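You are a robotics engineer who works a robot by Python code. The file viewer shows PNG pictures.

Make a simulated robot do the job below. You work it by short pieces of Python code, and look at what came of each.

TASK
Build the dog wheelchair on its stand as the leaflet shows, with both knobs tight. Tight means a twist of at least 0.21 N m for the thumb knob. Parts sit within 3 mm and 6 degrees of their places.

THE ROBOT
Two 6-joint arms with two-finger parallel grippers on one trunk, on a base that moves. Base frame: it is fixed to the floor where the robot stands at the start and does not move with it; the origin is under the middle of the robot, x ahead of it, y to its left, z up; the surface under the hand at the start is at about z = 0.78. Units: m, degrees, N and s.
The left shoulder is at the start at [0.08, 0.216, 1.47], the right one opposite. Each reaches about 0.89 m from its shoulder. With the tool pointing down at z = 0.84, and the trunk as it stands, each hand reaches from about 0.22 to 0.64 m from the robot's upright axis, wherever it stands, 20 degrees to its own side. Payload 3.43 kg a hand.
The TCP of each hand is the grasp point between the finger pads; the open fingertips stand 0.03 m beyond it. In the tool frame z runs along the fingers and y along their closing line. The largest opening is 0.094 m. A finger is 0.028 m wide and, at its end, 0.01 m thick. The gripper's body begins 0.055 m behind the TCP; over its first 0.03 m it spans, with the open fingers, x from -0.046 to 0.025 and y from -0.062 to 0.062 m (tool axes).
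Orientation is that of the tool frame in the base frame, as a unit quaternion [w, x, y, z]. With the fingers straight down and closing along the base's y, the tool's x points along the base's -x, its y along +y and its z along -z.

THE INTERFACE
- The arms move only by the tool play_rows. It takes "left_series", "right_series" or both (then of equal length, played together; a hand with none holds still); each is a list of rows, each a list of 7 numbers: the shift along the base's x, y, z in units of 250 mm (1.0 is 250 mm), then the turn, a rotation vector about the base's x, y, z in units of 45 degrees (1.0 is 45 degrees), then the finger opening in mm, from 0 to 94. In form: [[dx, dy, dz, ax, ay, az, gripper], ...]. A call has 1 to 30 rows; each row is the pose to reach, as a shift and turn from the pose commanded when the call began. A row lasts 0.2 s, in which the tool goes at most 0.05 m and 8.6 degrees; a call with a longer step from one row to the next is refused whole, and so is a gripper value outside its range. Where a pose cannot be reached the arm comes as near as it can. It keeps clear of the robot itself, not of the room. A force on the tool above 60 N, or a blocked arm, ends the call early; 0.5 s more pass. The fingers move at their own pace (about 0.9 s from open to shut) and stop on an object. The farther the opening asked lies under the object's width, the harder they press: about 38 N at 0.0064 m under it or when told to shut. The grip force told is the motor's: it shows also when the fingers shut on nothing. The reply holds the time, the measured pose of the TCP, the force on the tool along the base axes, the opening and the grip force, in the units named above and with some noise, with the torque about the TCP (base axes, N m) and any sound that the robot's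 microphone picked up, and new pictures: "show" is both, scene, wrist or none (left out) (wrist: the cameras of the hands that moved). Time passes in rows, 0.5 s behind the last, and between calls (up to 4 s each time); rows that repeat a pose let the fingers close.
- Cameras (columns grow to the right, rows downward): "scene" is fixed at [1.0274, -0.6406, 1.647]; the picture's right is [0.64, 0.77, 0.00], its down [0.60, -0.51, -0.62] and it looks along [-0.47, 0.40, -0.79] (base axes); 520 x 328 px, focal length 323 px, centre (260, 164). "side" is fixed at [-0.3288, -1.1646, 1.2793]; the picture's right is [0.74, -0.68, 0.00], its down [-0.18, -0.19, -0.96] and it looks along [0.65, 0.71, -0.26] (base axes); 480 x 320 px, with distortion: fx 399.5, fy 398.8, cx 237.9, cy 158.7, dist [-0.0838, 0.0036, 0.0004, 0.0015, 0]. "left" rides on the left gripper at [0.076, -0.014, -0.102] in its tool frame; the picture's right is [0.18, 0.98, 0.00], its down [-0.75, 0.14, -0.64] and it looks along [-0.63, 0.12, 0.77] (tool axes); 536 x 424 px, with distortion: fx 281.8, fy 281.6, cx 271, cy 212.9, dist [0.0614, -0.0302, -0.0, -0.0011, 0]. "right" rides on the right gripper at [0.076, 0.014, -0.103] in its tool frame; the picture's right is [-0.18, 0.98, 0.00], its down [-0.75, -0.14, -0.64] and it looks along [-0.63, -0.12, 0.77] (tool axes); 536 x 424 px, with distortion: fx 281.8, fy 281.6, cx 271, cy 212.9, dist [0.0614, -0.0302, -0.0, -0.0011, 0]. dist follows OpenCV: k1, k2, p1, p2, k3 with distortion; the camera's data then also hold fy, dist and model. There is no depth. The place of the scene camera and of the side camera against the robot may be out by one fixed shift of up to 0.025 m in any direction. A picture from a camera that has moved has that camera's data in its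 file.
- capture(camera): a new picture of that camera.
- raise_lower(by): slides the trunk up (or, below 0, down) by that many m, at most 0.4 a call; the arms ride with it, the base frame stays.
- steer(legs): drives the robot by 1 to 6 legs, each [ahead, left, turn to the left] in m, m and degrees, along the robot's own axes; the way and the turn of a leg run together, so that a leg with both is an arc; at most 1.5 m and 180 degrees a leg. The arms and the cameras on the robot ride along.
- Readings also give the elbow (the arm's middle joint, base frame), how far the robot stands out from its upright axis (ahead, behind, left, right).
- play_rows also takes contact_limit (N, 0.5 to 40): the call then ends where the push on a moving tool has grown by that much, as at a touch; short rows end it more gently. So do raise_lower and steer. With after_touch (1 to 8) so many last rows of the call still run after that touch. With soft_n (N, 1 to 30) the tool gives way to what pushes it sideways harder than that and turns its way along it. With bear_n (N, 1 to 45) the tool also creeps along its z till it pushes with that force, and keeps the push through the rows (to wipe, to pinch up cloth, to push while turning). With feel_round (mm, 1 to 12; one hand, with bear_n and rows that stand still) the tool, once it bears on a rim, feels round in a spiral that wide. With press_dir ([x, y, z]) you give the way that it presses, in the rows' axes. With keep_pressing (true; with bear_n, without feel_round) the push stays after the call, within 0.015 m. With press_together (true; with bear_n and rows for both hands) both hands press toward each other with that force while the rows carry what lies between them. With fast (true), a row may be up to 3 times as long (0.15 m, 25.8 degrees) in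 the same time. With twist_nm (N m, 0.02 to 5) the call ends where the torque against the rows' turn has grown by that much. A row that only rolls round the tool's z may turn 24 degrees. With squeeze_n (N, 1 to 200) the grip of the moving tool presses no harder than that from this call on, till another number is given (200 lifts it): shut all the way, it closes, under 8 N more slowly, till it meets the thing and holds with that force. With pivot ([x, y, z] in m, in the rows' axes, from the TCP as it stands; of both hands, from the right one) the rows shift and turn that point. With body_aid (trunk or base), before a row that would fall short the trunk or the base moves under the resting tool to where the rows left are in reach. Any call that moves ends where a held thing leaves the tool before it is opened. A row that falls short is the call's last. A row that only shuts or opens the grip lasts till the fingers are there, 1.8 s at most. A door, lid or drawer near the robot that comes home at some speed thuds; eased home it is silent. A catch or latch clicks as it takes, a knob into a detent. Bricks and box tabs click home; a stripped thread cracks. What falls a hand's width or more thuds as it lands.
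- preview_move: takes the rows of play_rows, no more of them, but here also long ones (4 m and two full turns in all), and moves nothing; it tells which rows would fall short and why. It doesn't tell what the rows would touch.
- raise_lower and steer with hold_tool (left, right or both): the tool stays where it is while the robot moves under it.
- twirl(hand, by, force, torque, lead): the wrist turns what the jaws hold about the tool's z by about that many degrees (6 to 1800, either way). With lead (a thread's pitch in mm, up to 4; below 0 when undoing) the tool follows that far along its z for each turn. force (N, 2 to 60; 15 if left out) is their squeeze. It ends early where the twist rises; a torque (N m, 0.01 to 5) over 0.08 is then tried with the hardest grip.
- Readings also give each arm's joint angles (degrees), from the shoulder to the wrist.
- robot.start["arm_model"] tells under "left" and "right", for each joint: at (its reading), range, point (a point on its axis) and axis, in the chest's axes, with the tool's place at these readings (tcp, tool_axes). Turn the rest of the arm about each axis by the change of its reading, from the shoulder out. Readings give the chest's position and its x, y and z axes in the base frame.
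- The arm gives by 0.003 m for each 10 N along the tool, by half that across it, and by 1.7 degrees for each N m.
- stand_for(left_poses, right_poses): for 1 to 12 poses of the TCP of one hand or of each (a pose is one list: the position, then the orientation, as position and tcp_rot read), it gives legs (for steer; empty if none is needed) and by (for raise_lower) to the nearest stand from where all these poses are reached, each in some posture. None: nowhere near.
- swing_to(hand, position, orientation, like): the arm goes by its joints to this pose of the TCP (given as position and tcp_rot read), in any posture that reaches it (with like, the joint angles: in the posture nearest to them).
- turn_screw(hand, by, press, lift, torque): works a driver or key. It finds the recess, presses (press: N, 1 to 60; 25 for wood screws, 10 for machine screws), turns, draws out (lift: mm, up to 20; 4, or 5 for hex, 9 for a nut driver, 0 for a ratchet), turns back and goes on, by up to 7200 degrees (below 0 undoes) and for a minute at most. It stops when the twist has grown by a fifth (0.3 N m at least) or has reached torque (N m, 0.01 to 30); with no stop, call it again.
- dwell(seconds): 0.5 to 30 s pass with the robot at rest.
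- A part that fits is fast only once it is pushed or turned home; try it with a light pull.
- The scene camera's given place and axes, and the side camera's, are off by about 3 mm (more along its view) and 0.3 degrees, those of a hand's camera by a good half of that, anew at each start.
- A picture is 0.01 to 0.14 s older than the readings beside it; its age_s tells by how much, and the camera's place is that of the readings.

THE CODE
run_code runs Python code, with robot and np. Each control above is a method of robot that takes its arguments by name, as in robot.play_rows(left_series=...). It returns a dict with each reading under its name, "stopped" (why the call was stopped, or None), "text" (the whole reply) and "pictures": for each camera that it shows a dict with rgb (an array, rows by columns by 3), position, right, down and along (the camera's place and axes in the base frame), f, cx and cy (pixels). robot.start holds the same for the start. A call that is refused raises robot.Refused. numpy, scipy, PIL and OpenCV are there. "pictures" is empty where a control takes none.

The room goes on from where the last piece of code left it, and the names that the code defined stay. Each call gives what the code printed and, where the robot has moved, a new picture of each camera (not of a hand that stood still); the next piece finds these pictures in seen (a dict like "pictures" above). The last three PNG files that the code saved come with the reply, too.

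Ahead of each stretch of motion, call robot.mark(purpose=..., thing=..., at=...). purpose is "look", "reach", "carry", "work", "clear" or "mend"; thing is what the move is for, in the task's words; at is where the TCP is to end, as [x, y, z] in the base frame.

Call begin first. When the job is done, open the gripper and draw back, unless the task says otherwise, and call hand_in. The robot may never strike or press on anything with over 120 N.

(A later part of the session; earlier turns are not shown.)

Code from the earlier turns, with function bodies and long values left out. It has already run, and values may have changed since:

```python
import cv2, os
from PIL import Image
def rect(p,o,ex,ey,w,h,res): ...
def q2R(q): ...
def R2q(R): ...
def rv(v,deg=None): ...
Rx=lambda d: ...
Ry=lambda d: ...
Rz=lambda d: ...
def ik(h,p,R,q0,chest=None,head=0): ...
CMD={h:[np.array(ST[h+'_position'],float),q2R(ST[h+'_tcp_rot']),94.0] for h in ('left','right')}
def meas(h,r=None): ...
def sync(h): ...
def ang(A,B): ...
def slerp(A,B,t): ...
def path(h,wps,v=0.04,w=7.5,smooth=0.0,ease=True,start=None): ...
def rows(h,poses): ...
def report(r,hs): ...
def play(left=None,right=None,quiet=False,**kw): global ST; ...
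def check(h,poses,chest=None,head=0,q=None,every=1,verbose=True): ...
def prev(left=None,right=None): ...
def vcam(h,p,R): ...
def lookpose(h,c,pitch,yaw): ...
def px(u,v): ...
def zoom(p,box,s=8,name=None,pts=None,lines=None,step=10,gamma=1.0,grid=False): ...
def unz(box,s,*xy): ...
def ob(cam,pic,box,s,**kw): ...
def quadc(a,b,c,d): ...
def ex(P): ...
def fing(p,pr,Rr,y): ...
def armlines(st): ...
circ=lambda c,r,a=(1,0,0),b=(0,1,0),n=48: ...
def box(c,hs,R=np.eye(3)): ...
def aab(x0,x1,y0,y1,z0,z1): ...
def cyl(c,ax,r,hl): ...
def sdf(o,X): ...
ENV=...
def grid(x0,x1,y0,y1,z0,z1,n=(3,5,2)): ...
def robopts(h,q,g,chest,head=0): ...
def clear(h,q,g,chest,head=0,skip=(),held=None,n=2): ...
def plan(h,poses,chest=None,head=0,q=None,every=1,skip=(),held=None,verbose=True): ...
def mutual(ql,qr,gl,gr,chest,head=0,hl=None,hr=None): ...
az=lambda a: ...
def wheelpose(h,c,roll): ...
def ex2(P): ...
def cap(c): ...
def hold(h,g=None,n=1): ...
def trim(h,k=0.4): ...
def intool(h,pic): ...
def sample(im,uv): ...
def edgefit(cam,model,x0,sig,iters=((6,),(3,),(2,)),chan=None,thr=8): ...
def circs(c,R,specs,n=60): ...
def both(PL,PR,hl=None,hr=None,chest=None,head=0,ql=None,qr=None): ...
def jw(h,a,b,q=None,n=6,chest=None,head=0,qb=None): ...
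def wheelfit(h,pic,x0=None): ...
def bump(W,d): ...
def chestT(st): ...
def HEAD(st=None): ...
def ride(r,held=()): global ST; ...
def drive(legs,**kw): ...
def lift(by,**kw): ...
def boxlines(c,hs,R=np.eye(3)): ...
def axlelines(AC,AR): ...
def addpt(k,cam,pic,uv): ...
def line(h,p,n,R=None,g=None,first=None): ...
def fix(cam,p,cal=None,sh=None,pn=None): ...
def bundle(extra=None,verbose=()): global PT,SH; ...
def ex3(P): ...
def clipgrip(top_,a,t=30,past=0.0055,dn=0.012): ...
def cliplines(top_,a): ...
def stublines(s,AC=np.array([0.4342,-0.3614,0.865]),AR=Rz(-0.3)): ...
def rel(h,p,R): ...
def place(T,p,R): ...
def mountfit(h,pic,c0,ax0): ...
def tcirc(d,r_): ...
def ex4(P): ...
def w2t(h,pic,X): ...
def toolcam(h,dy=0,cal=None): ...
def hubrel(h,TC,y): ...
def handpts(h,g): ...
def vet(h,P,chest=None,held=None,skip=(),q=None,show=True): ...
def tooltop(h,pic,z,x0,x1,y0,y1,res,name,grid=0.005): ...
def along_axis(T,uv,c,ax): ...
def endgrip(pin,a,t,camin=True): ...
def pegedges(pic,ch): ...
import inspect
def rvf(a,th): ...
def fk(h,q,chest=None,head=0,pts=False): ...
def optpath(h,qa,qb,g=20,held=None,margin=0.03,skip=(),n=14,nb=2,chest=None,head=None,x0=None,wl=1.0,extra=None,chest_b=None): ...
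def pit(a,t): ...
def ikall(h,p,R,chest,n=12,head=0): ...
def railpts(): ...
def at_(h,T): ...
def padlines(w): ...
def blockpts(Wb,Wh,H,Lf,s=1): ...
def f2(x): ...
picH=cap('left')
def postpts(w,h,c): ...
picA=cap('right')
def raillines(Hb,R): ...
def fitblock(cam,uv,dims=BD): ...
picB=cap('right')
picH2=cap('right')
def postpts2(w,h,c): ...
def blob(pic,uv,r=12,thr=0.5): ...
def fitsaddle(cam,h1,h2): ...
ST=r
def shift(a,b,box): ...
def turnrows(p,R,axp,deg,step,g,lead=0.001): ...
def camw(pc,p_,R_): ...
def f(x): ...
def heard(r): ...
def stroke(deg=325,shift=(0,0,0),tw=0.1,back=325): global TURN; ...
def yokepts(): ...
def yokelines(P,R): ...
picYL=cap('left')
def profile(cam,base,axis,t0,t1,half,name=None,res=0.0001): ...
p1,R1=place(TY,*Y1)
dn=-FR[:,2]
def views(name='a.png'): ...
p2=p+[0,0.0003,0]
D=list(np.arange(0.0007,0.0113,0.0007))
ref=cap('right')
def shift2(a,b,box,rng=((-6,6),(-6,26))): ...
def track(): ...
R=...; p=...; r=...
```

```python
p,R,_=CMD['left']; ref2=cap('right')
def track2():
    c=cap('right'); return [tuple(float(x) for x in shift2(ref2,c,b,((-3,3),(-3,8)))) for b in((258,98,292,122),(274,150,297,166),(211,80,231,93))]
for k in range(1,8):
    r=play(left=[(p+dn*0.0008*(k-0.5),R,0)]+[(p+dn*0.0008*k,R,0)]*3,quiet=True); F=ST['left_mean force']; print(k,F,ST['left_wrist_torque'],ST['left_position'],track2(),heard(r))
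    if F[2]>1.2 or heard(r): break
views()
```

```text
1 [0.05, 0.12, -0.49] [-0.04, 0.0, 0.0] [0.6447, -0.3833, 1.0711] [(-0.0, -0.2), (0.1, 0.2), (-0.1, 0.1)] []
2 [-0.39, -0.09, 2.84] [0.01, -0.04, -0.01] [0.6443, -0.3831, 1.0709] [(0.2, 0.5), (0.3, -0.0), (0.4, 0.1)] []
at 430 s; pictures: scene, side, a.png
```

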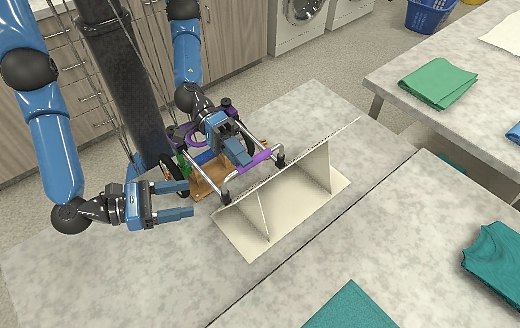

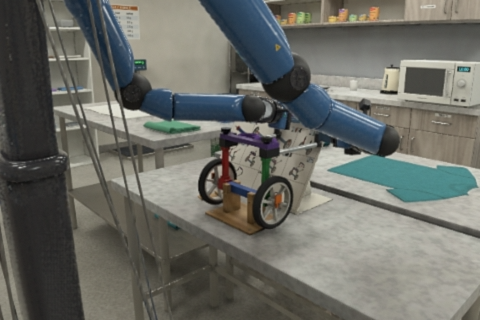

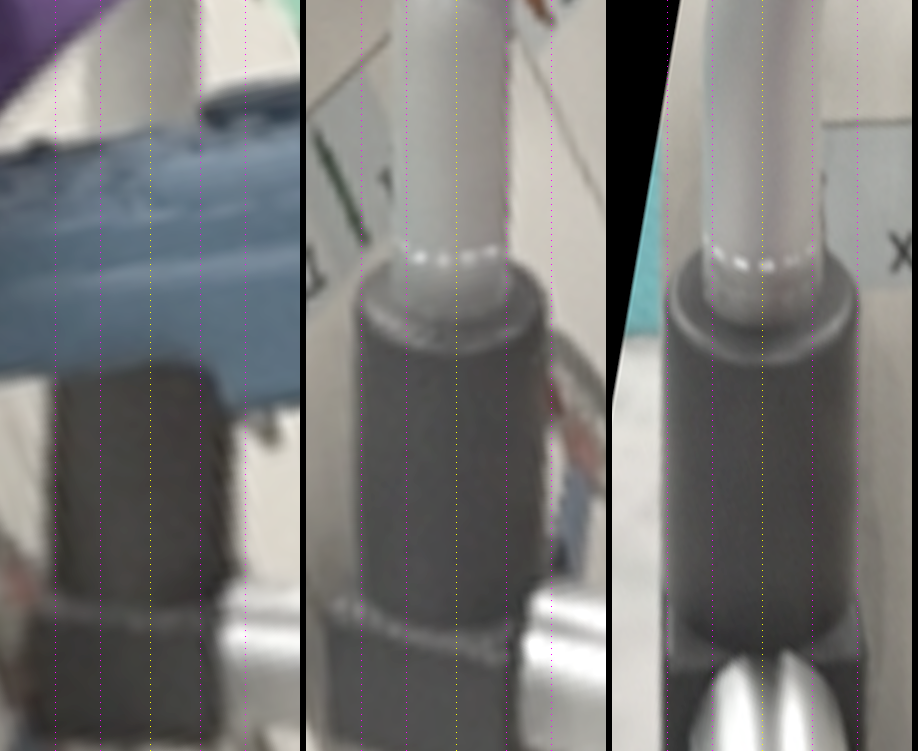

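```python
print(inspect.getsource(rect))
up_=np.array([0.4924,0,0.8704]); O=np.array([0.690+0.5615*0.044,-0.03,1.044])
srcs=[('left',picH),('right',picH2),('right',picA),('right',picB),('left',picYL)]
ims=[rect(fix(h_,pc),O,[0,-1,0],-up_,0.435,0.31,0.0004) for h_,pc in srcs]
Image.fromarray(ims[0]).save('a.png'); Image.fromarray(ims[1]).save('b.png'); Image.fromarray(ims[3]).save('c.png')
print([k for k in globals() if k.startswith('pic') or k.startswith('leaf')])
```

```text
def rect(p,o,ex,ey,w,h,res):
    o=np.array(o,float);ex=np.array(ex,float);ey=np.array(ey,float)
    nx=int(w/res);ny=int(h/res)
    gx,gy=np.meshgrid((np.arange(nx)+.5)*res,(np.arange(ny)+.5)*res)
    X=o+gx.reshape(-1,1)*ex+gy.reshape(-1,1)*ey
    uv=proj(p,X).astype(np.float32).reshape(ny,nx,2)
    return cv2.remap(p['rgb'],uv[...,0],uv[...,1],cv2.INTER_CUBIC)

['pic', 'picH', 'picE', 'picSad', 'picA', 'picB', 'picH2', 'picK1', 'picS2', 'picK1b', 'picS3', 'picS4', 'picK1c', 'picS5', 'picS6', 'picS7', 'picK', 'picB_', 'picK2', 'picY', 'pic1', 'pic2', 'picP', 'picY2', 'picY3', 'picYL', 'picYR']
at 430 s; pictures: a.png, b.png, c.png
```

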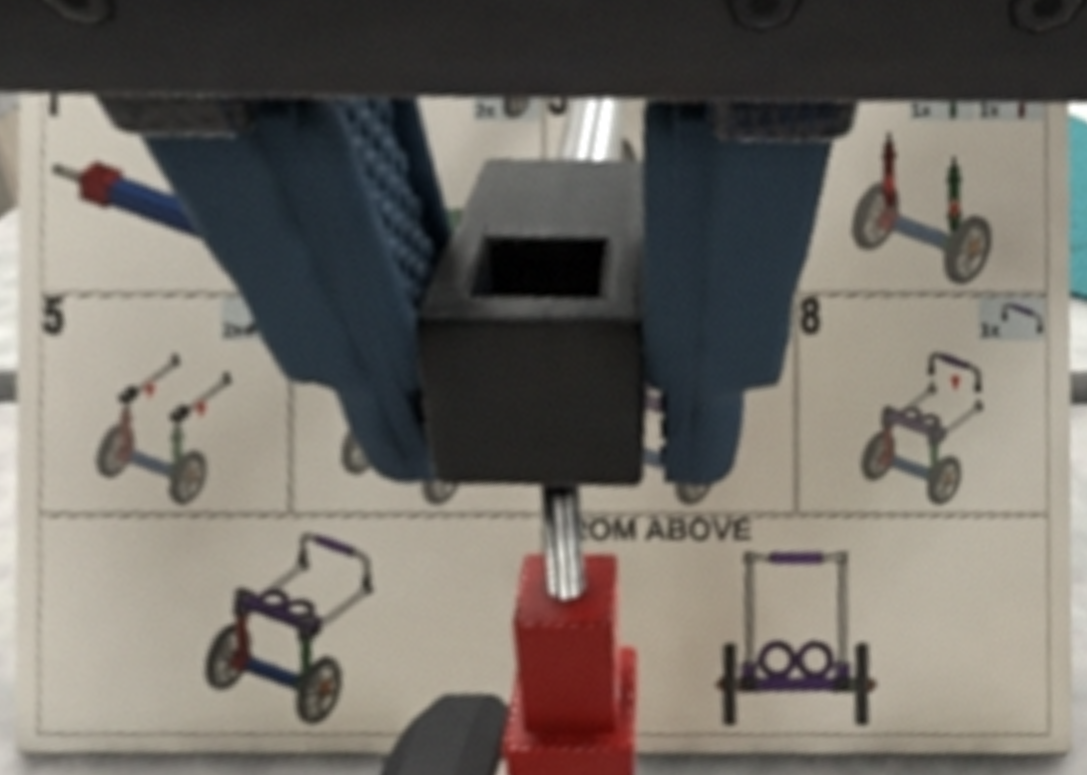

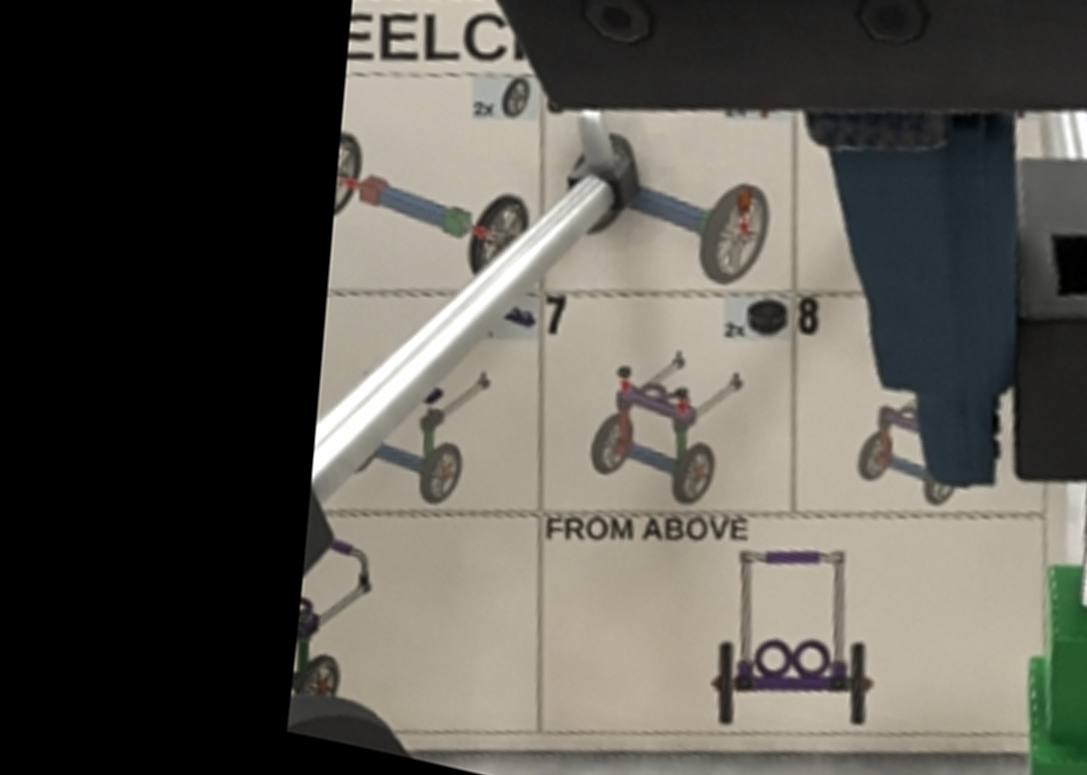

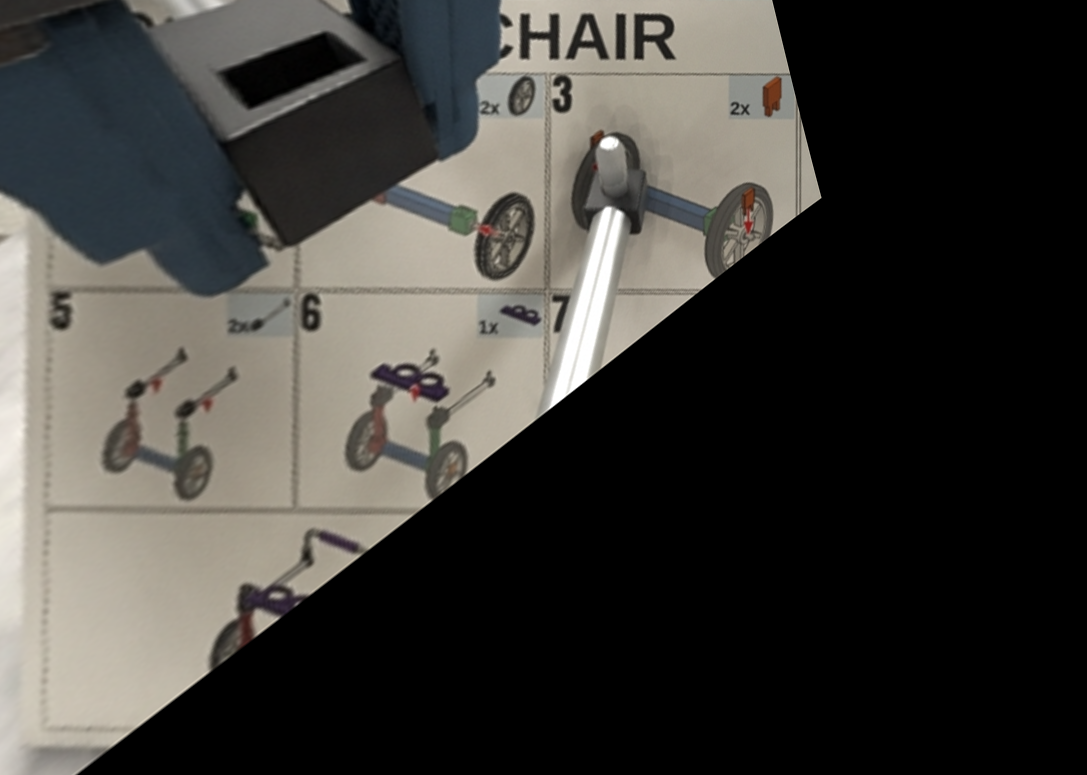

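```python
import inspect
P={c:cap(c) for c in ('scene','side','left','right')}
a=cv2.resize(P['scene']['rgb'],None,fx=2,fy=2,interpolation=cv2.INTER_CUBIC); Image.fromarray(a).save('a.png')
b=np.hstack([cv2.resize(P[c]['rgb'],None,fx=1.6,fy=1.6,interpolation=cv2.INTER_CUBIC) for c in ('left','right')]); Image.fromarray(b).save('b.png')
Image.fromarray(cv2.resize(P['side']['rgb'],None,fx=2,fy=2,interpolation=cv2.INTER_CUBIC)).save('c.png')
print({k:v for k,v in ST.items() if k not in('pictures','text')})
print(ENV.keys() if hasattr(ENV,'keys') else ENV)
```

```text
{'stopped': None, 'clock': 430.4, 'left_position': [0.6443, -0.3831, 1.0709], 'left_tcp_rot': [0.447, -0.544, 0.548, -0.451], 'left_ft_force': [-0.3, 0.0, 2.9], 'left_mean force': [-0.39, -0.09, 2.84], 'left_wrist_torque': [0.01, -0.04, -0.01], 'left_grip_width': 0.0184, 'left_grasp_force': 38.1, 'left_joint angles': [-30.9, 15.4, 0.0, 71.3, -73.7, -31.0, 167.6], 'left_elbow': [0.1733, -0.2191, 1.1661], 'right_position': [0.6244, -0.5434, 1.0347], 'right_tcp_rot': [-0.357, 0.633, 0.412, 0.55], 'right_ft_force': [0.6, 0.5, 0.8], 'right_mean force': [-0.22, 0.06, -0.22], 'right_wrist_torque': [0.01, 0.02, -0.03], 'right_grip_width': 0.06, 'right_grasp_force': 0.1, 'right_joint angles': [16.7, 32.3, 0.0, 35.3, 85.2, -80.1, 68.4], 'right_elbow': [0.2767, -0.6476, 1.2219], "left joints allow a turn about the tool's z of": [340.0, 0.0], 'trunk travel left (down, up)': [-0.837, 0.003], 'robot x, y, heading': [-0.0226, -0.3705, 0.1], 'stands out': [0.698, 0.402, 0.341, 0.412], 'chest position': [-0.0204, -0.3686, 1.505], 'chest axes': [[1.0, 0.0021, 0.0001], [-0.0021, 1.0, 0.0], [-0.0001, 0.0, 1.0]]}
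dict_keys(['table', 'far', 'lefttable', 'leaflet', 'strut1', 'strut2', 'standbase', 'forks', 'axle', 'stubL', 'stubR', 'wheelL', 'wheelR', 'clipL', 'holder', 'clipR', 'upG', 'studG', 'upR', 'studR', 'rail1', 'pin1', 'rail2', 'pin2', 'saddle', 'rings', 'knobG', 'knobR'])
at 430 s; pictures: a.png, b.png, c.png
```

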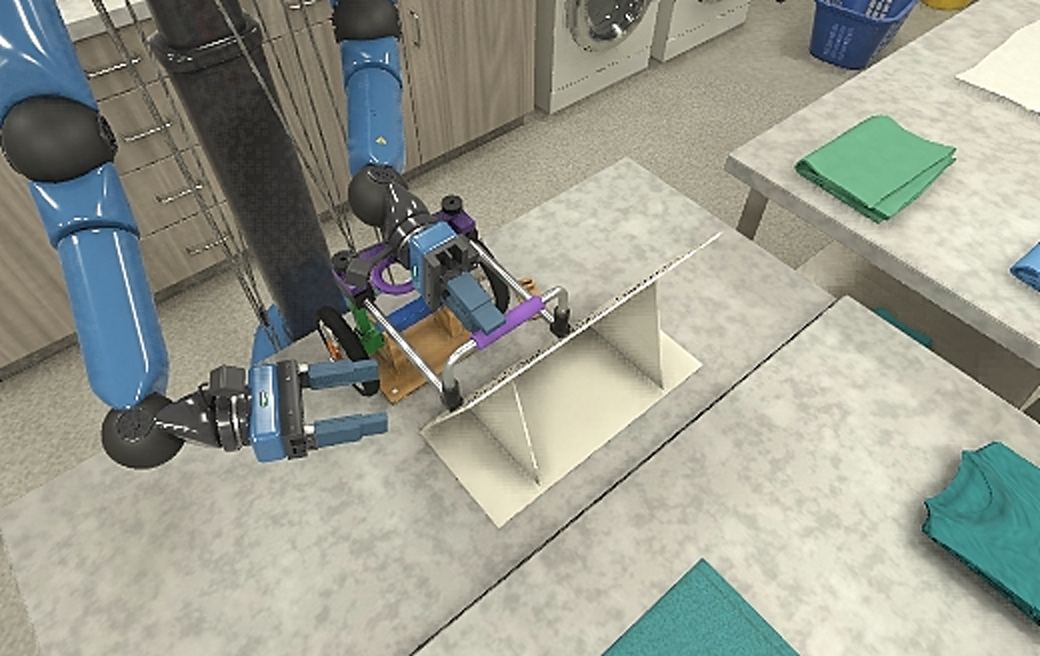

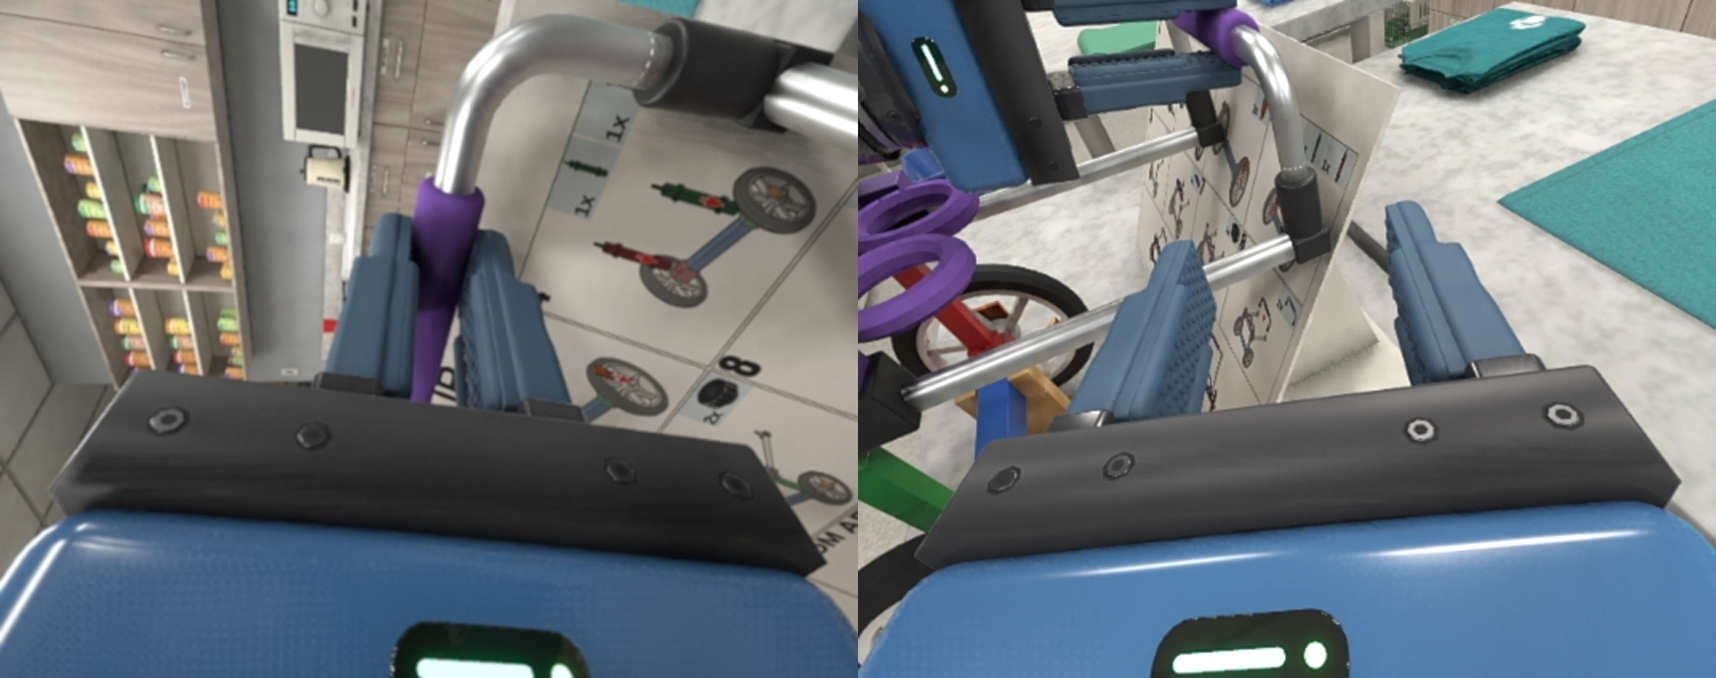

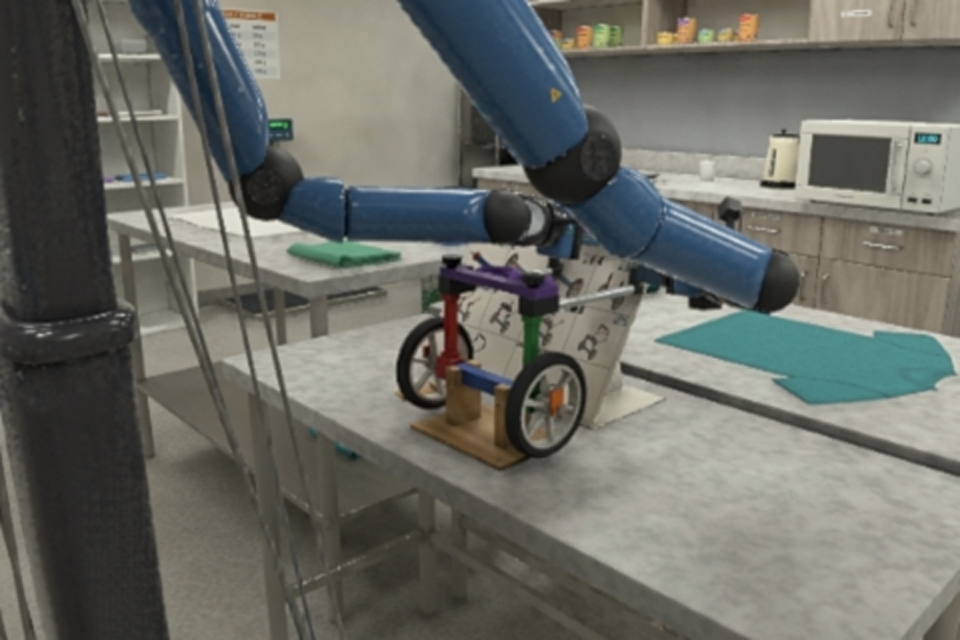

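```python
g=globals()
print([k for k,v in g.items() if isinstance(v,dict) and 'text' in v])
print([(k,len(v)) for k,v in g.items() if isinstance(v,list) and len(v)>0 and not k.startswith('_')][:120])
import os,glob
print(os.getcwd(),sorted(glob.glob('*'))[:80])
l=P['left']['rgb']
Image.fromarray(cv2.resize(np.rot90(l[0:340,300:536],-1),None,fx=4,fy=4,interpolation=cv2.INTER_CUBIC)).save('a.png')
zoom(P['right'],(170,0,340,240),5,'b.png')
```

```text
['r', 'ST']
[('IDX', 6), ('LP', 3), ('LV', 3), ('o', 2), ('ims', 5), ('CAMS', 4), ('L', 26), ('ks', 8), ('PLa', 10), ('PRa', 12), ('PL', 27), ('PR', 16), ('out', 13), ('rowsL', 14), ('Ls', 2), ('rowsR', 15), ('D', 16), ('best', 25), ('W', 14), ('WR', 6), ('WL', 6), ('p_', 3), ('wp', 5), ('C', 4), ('Hs', 4), ('F', 3), ('wl', 5), ('sol', 4), ('q0_', 7), ('PINS', 2), ('pinl', 2), ('srcs', 5)]
/workdir/runs/start0 ['a.png', 'b.png', 'c.png', 'now.json', 'pics', 'printed.txt']
at 430 s; pictures: a.png, b.png
```

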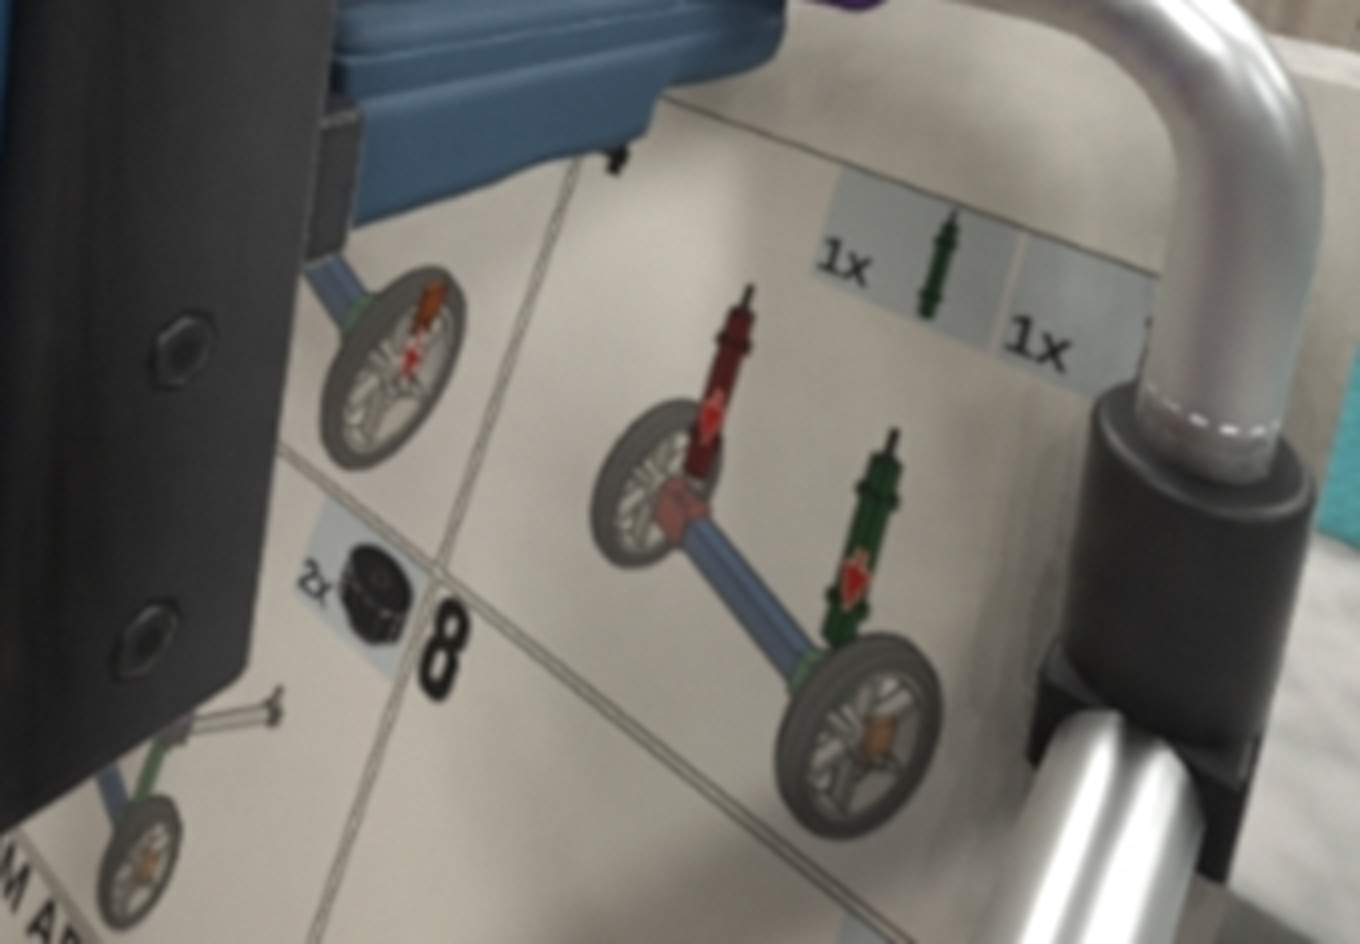

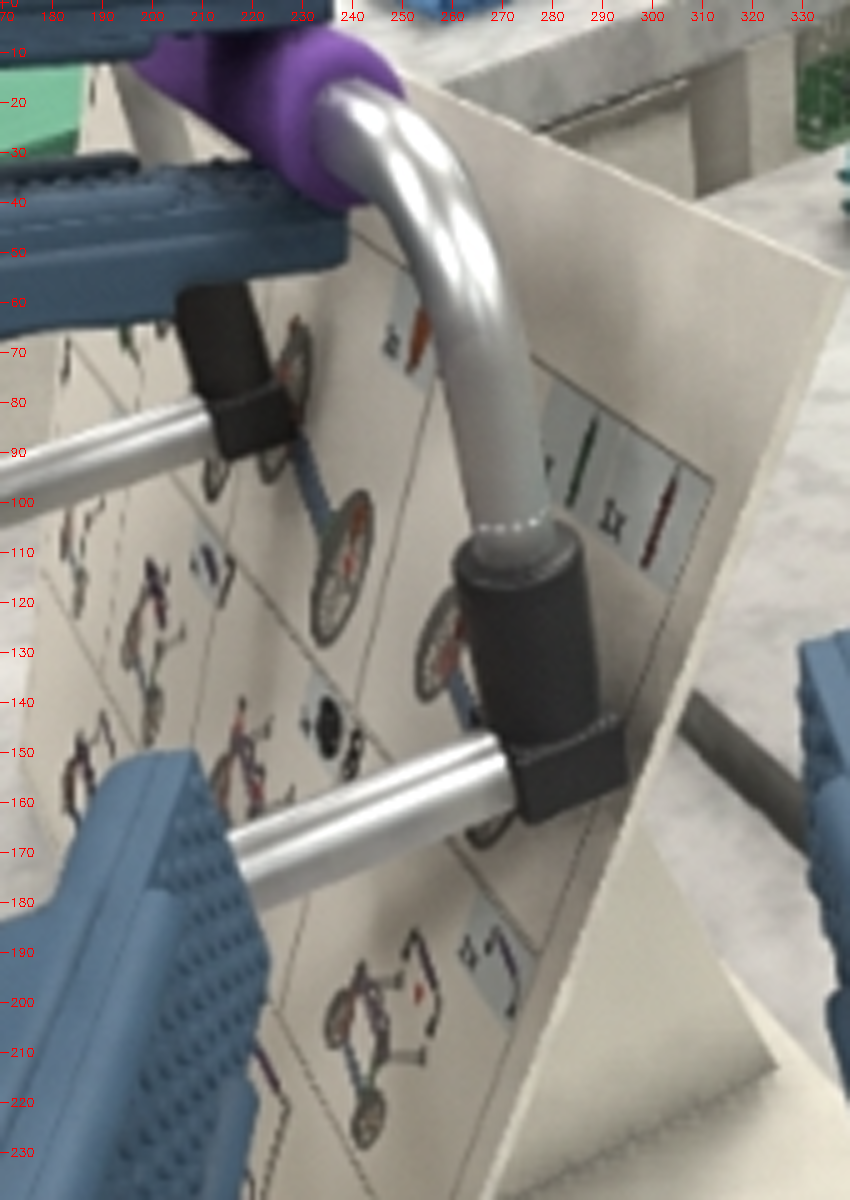

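```python
robot.mark(purpose='work',thing='yoke',at=[float(x) for x in CMD['left'][0]+dn*0.0008])
print(dn)
r=play(left=line('left',CMD['left'][0]+dn*0.0008,2)+[(CMD['left'][0]+dn*0.0008,CMD['left'][1],0)]*2)
print(heard(r), r['left_mean force'], r['left_position'], r['left_wrist_torque'], r['left_grip_width'])
```

```text
[-0.0209  0.0001 -0.9998]
left p [ 0.6427 -0.3847  1.0717] err [-2.1  0.6  1.8] ang 0.4 F [1.1, -0.2, 4.6] T [-0.02, -0.05, 0.0] w 0.0184 gf 38.2 q [-30.9, 15.5, 0.0, 71.1, -74.0, -30.9, 167.9]
t 431.3 chest [-0.0216, -0.3676, 1.5059] stopped: None ["left joints allow a turn about the tool's z of: [340.0, 0.0]"]
[] [0.27, 0.47, 4.58] [0.6427, -0.3847, 1.0717] [-0.02, -0.05, 0.0] 0.0184
at 431 s; pictures: scene, side
```

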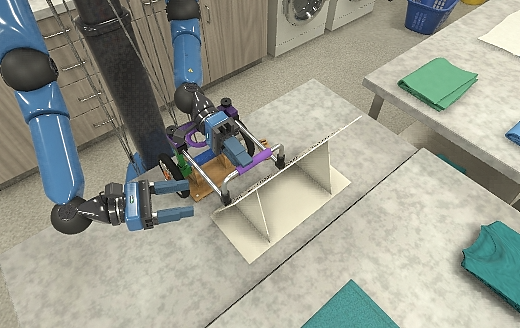

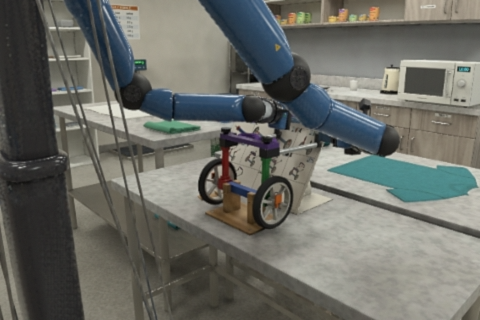

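```python
P2={c:cap(c) for c in ('left','right')}
a=zoom(P['right'],(195,45,305,175),6); b=zoom(P2['right'],(195,45,305,175),6)
Image.fromarray(np.hstack([a,b])).save('a.png')
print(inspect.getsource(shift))
for nm,box in (('sockR',(258,98,292,128)),('blockR',(262,138,300,168)),('blockL',(205,72,232,95)),('wheel',(20,160,140,260))):
    print(nm,shift(P['right']['rgb'],P2['right']['rgb'],box))
```

```text
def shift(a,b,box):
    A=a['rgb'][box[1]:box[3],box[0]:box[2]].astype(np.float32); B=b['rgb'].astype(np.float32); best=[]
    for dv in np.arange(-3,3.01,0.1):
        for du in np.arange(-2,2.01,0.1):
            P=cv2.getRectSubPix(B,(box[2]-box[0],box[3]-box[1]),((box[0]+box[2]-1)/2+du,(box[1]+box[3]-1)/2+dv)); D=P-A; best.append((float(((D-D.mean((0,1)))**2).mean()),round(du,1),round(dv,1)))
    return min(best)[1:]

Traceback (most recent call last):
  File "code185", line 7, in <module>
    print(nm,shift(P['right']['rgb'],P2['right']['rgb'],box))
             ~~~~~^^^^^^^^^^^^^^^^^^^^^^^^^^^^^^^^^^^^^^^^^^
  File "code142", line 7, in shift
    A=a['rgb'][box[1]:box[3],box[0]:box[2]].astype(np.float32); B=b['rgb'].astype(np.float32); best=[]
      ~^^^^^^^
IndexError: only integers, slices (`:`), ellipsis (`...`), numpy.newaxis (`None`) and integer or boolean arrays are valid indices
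at 431 s; pictures: a.png
```

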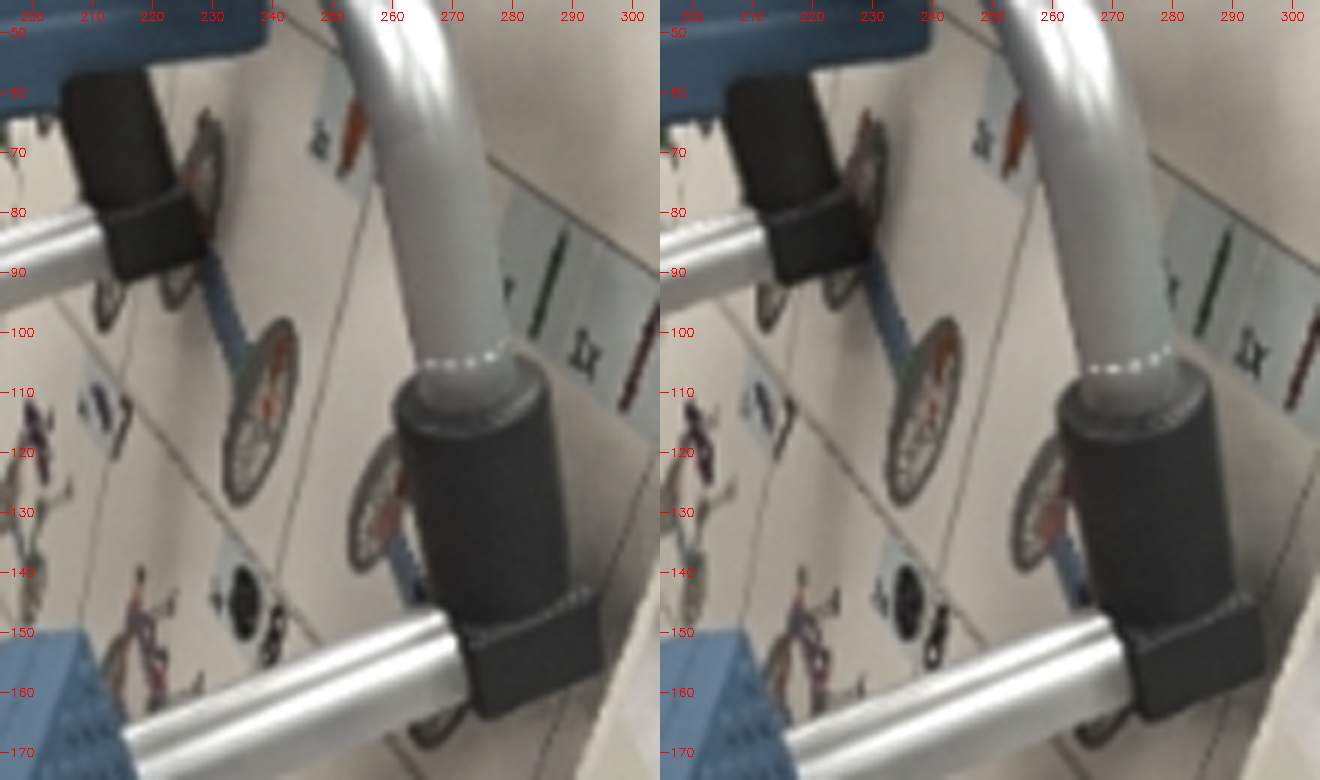

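```python
print(ENV['rail1'],ENV['rings'],ENV['leaflet'])
pL,RL,_=CMD['left']; pR,RR,_=CMD['right']
zL=RL[:,2]; zR=RR[:,2]
p0=pL-dn*0.0016
st=[p0,RL,36]
for end,Rend in (((0.56,-0.30,1.22),RL),((0.55,-0.26,1.22),Ry(10)@RL),((0.54,-0.26,1.23),Rz(-8)@Ry(15)@RL),((0.54,-0.26,1.23),Ry(15)@RL@Rz(-12))):
    PL=path('left',[(p0-zL*0.035,RL,36),(p0-zL*0.05+np.array([0,0.005,0.04]),RL,45),(end,Rend,70)],v=0.03,w=6,smooth=0.5,start=st)
    vet('left',PL)
PR=path('right',[(pR-zR*0.11+np.array([-0.03,0,0.06]),RR,70)],v=0.02)
vet('right',PR); print(PR[-1][0])
```

```text
('box', array([ 0.5495, -0.277 ,  0.9895]), array([0.1285, 0.013 , 0.0105]), array([[1., 0., 0.],
       [0., 1., 0.],
       [0., 0., 1.]])) ('box', array([ 0.484, -0.362,  1.017]), array([0.034, 0.07 , 0.009]), array([[1., 0., 0.],
       [0., 1., 0.],
       [0., 0., 1.]])) ('box', array([ 0.6405, -0.2465,  0.9115]), array([0.002, 0.212, 0.153]), array([[ 0.8704,  0.    ,  0.4924],
       [ 0.    ,  1.    ,  0.    ],
       [-0.4924,  0.    ,  0.8704]]))
left rows 9 ikerr 0.0 j6 -46 dq 7 q [-26.   0. 118. -35. -46. 121.] 8:rings/bo 15:rings/bo 37:rings/bo 57:rings/bo 76:rings/bo 93:knobR/bo 108:knobR/bo 125:knobR/bo 132:knobR/bo
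left rows 10 ikerr 0.0 j6 -59 dq 9 q [-19.   0. 125. -20. -59. 108.] 8:rings/bo 16:rings/bo 37:rings/bo 57:rings/bo 75:rings/bo 90:knobR/bo 104:knobR/bo 118:knobR/bo 134:knobR/bo 141:knobR/bo
left rows 10 ikerr 0.0 j6 -67 dq 12 q [-15.   1. 129.  -6. -67.  95.] 8:rings/bo 17:rings/bo 40:rings/bo 60:rings/bo 81:rings/bo 96:knobR/bo 112:knobR/bo 129:knobR/bo 146:knobR/fi 150:knobR/fi
left rows 10 ikerr 0.0 j6 -69 dq 9 q [-20.   2. 128. -18. -69. 118.] 8:rings/bo 17:rings/bo 40:rings/bo 60:rings/bo 79:rings/bo 96:knobR/bo 109:knobR/bo 126:knobR/bo 145:knobR/fi 150:knobR/fi
right rows 9 ikerr 0.0 j6 -97 dq 6 q [ 31.  20.  69.  82. -97.  89.] 53:rail2/fi 68:rail2/fi 83:rail2/fi 98:rail2/fi 114:rail2/fi 129:rail2/fi 144:rail2/fi 156:saddle/fi 160:saddle/fi
[ 0.5507 -0.6421  1.1109]
at 431 s; pictures: none, as the robot has not moved
```

```python
pe=CMD['left'][0]+dn*0.0008
robot.mark(purpose='work',thing='yoke',at=[float(x) for x in pe])
r=play(left=line('left',pe,2)+[(pe,CMD['left'][1],0)]*2)
print(heard(r), r['left_mean force'])
if not heard(r) and not r['stopped']:
    p0=pe-dn*0.0023
    robot.mark(purpose='clear',thing='yoke',at=[float(x) for x in p0])
    r=play(left=line('left',p0,2)+[(p0,CMD['left'][1],36)])
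    print(heard(r))
    P3={c:cap(c) for c in ('left','right')}
    Image.fromarray(np.hstack([cv2.resize(P3[c]['rgb'],None,fx=1.6,fy=1.6,interpolation=cv2.INTER_CUBIC) for c in ('left','right')])).save('b.png')
    Image.fromarray(np.hstack([zoom(P['right'],(195,45,305,175),6),zoom(P3['right'],(195,45,305,175),6)])).save('a.png')
```

```text
left p [ 0.6426 -0.3849  1.0715] err [-2.2  0.4  2.4] ang 0.5 F [0.5, 1.6, 4.6] T [0.04, -0.15, -0.05] w 0.0184 gf 38.0 q [-30.9, 15.5, 0.0, 71.0, -74.5, -30.9, 168.3]
t 432.2 chest [-0.0215, -0.3672, 1.5059] stopped: None ["left joints allow a turn about the tool's z of: [340.0, 0.0]"]
[] [1.17, 1.44, 4.45]
left p [ 0.6423 -0.3843  1.0714] err [-2.5  1.  -0. ] ang 0.2 F [0.4, 0.4, 0.3] T [0.01, 0.02, 0.0] w 0.0359 gf 0.0 q [-30.8, 15.3, 0.0, 71.5, -73.5, -30.9, 167.2]
t 433.3 chest [-0.0215, -0.3688, 1.5058] stopped: None ["left joints allow a turn about the tool's z of: [340.0, 0.0]"]
[]
at 433 s; pictures: scene, left, side, b.png, a.png
```

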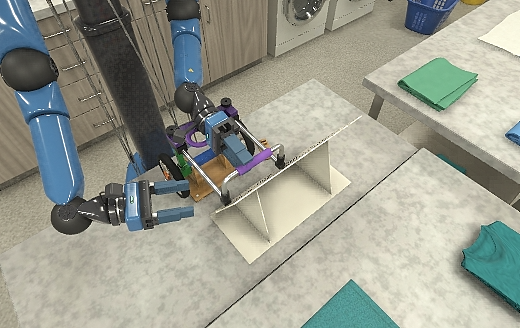

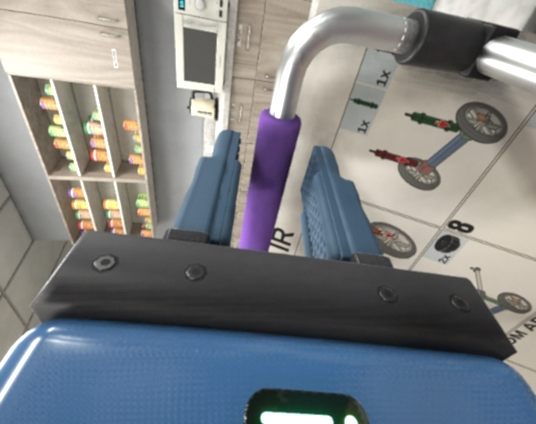

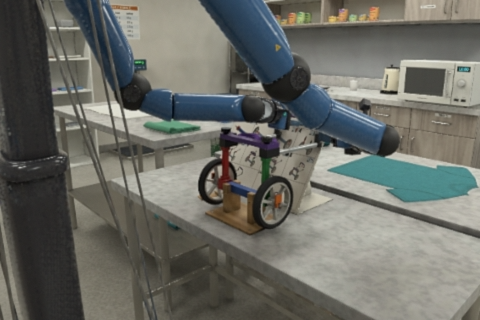

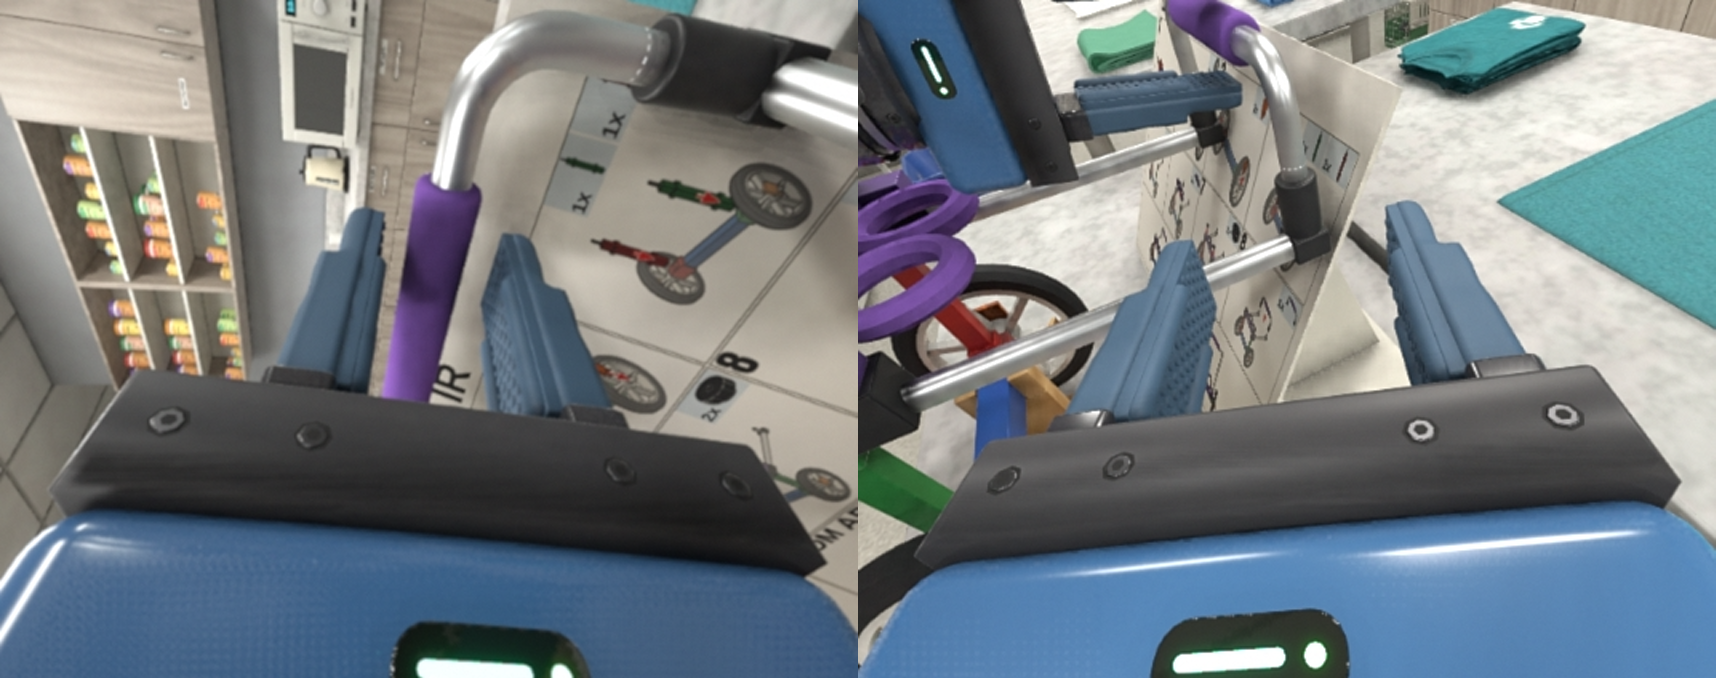

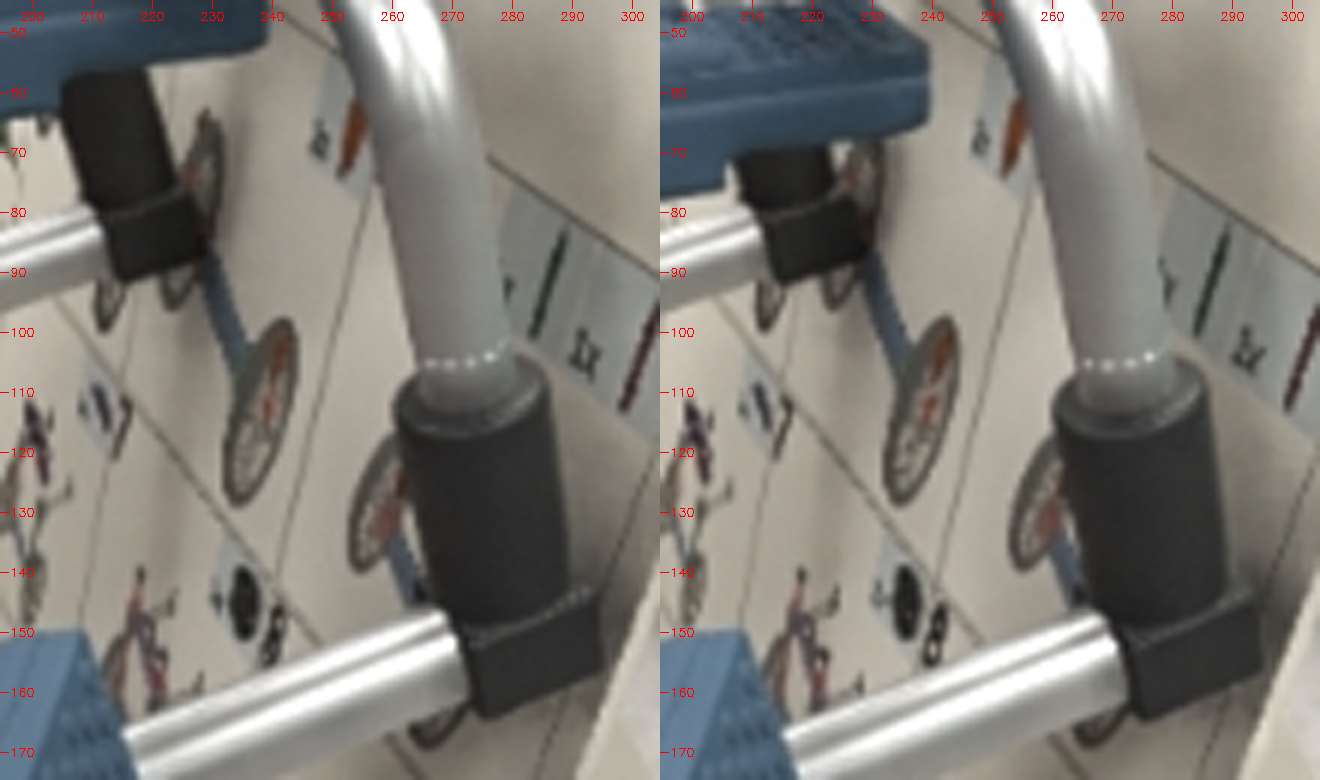

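```python
p0,RL,_=CMD['left']; pR,RR,_=CMD['right']; zL=RL[:,2]; zR=RR[:,2]
PL=path('left',[(p0-zL*0.033+np.array([0,0,0.003]),RL,36),(p0-zL*0.05+np.array([0,0.005,0.04]),RL,45),((0.55,-0.26,1.22),Ry(10)@RL,70)],v=0.026,w=6,smooth=0.5)
PR=path('right',[(pR-zR*0.11+np.array([-0.03,0,0.06]),RR,70)],v=0.0135)
ok=vet('left',PL) and vet('right',PR)
print(np.round([p[0] for p in PL],3))
if ok:
    robot.mark(purpose='clear',thing='dog wheelchair',at=[float(x) for x in PL[-1][0]])
    r=play(left=PL,right=PR); print(heard(r))
    P4={c:cap(c) for c in ('scene','side','left','right')}
    zoom(P4['scene'],(140,85,380,270),5,'a.png',step=20)
    zoom(P4['side'],(180,100,350,250),7,'b.png',step=20)
    Image.fromarray(np.hstack([cv2.resize(P4[c]['rgb'],None,fx=1.6,fy=1.6,interpolation=cv2.INTER_CUBIC) for c in ('left','right')])).save('c.png')
```

```text
left rows 11 ikerr 0.0 j6 -59 dq 8 q [-19.   0. 125. -20. -59. 108.] 9:rings/bo 16:rings/bo 34:rings/bo 52:rings/bo 67:rings/bo 84:knobR/bo 95:knobR/bo 107:knobR/bo 121:knobR/bo 135:knobR/bo 141:knobR/bo
right rows 12 ikerr 0.0 j6 -97 dq 5 q [ 31.  20.  70.  82. -97.  89.] 50:rail2/fi 61:rail2/fi 72:rail2/fi 83:rail2/fi 94:rail2/fi 106:rail2/fi 117:rail2/fi 128:rail2/fi 139:rail2/fi 149:saddle/fi 157:saddle/fi 160:saddle/fi
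[[ 0.631 -0.385  1.075]
 [ 0.612 -0.384  1.086]
 [ 0.602 -0.382  1.107]
 [ 0.593 -0.373  1.126]
 [ 0.587 -0.356  1.141]
 [ 0.58  -0.338  1.156]
 [ 0.573 -0.32   1.17 ]
 [ 0.566 -0.303  1.185]
 [ 0.559 -0.285  1.2  ]
 [ 0.553 -0.267  1.214]
 [ 0.55  -0.26   1.22 ]]
left p [ 0.5486 -0.259   1.2198] err [-1.4  1.  -0.2] ang 0.2 F [0.5, 0.0, -0.7] T [-0.02, 0.0, -0.01] w 0.0725 gf 0.0 q [-19.1, -0.4, 0.0, 125.1, -20.0, -58.5, 107.7]
right p [ 0.5513 -0.6421  1.1103] err [ 0.6 -0.  -0.6] ang 0.3 F [-1.1, -0.8, 0.8] T [-0.01, -0.03, -0.01] w 0.0701 gf 0.0 q [30.9, 19.8, 0.0, 69.9, 82.0, -96.5, 88.5]
t 436.3 chest [-0.0215, -0.3687, 1.5058] stopped: None ["left joints allow a turn about the tool's z of: [280.0, -60.0]", "right joints allow a turn about the tool's z of: [80.0, -260.0]"]
[]
at 436 s; pictures: scene, right, left, side, a.png, b.png, c.png
```

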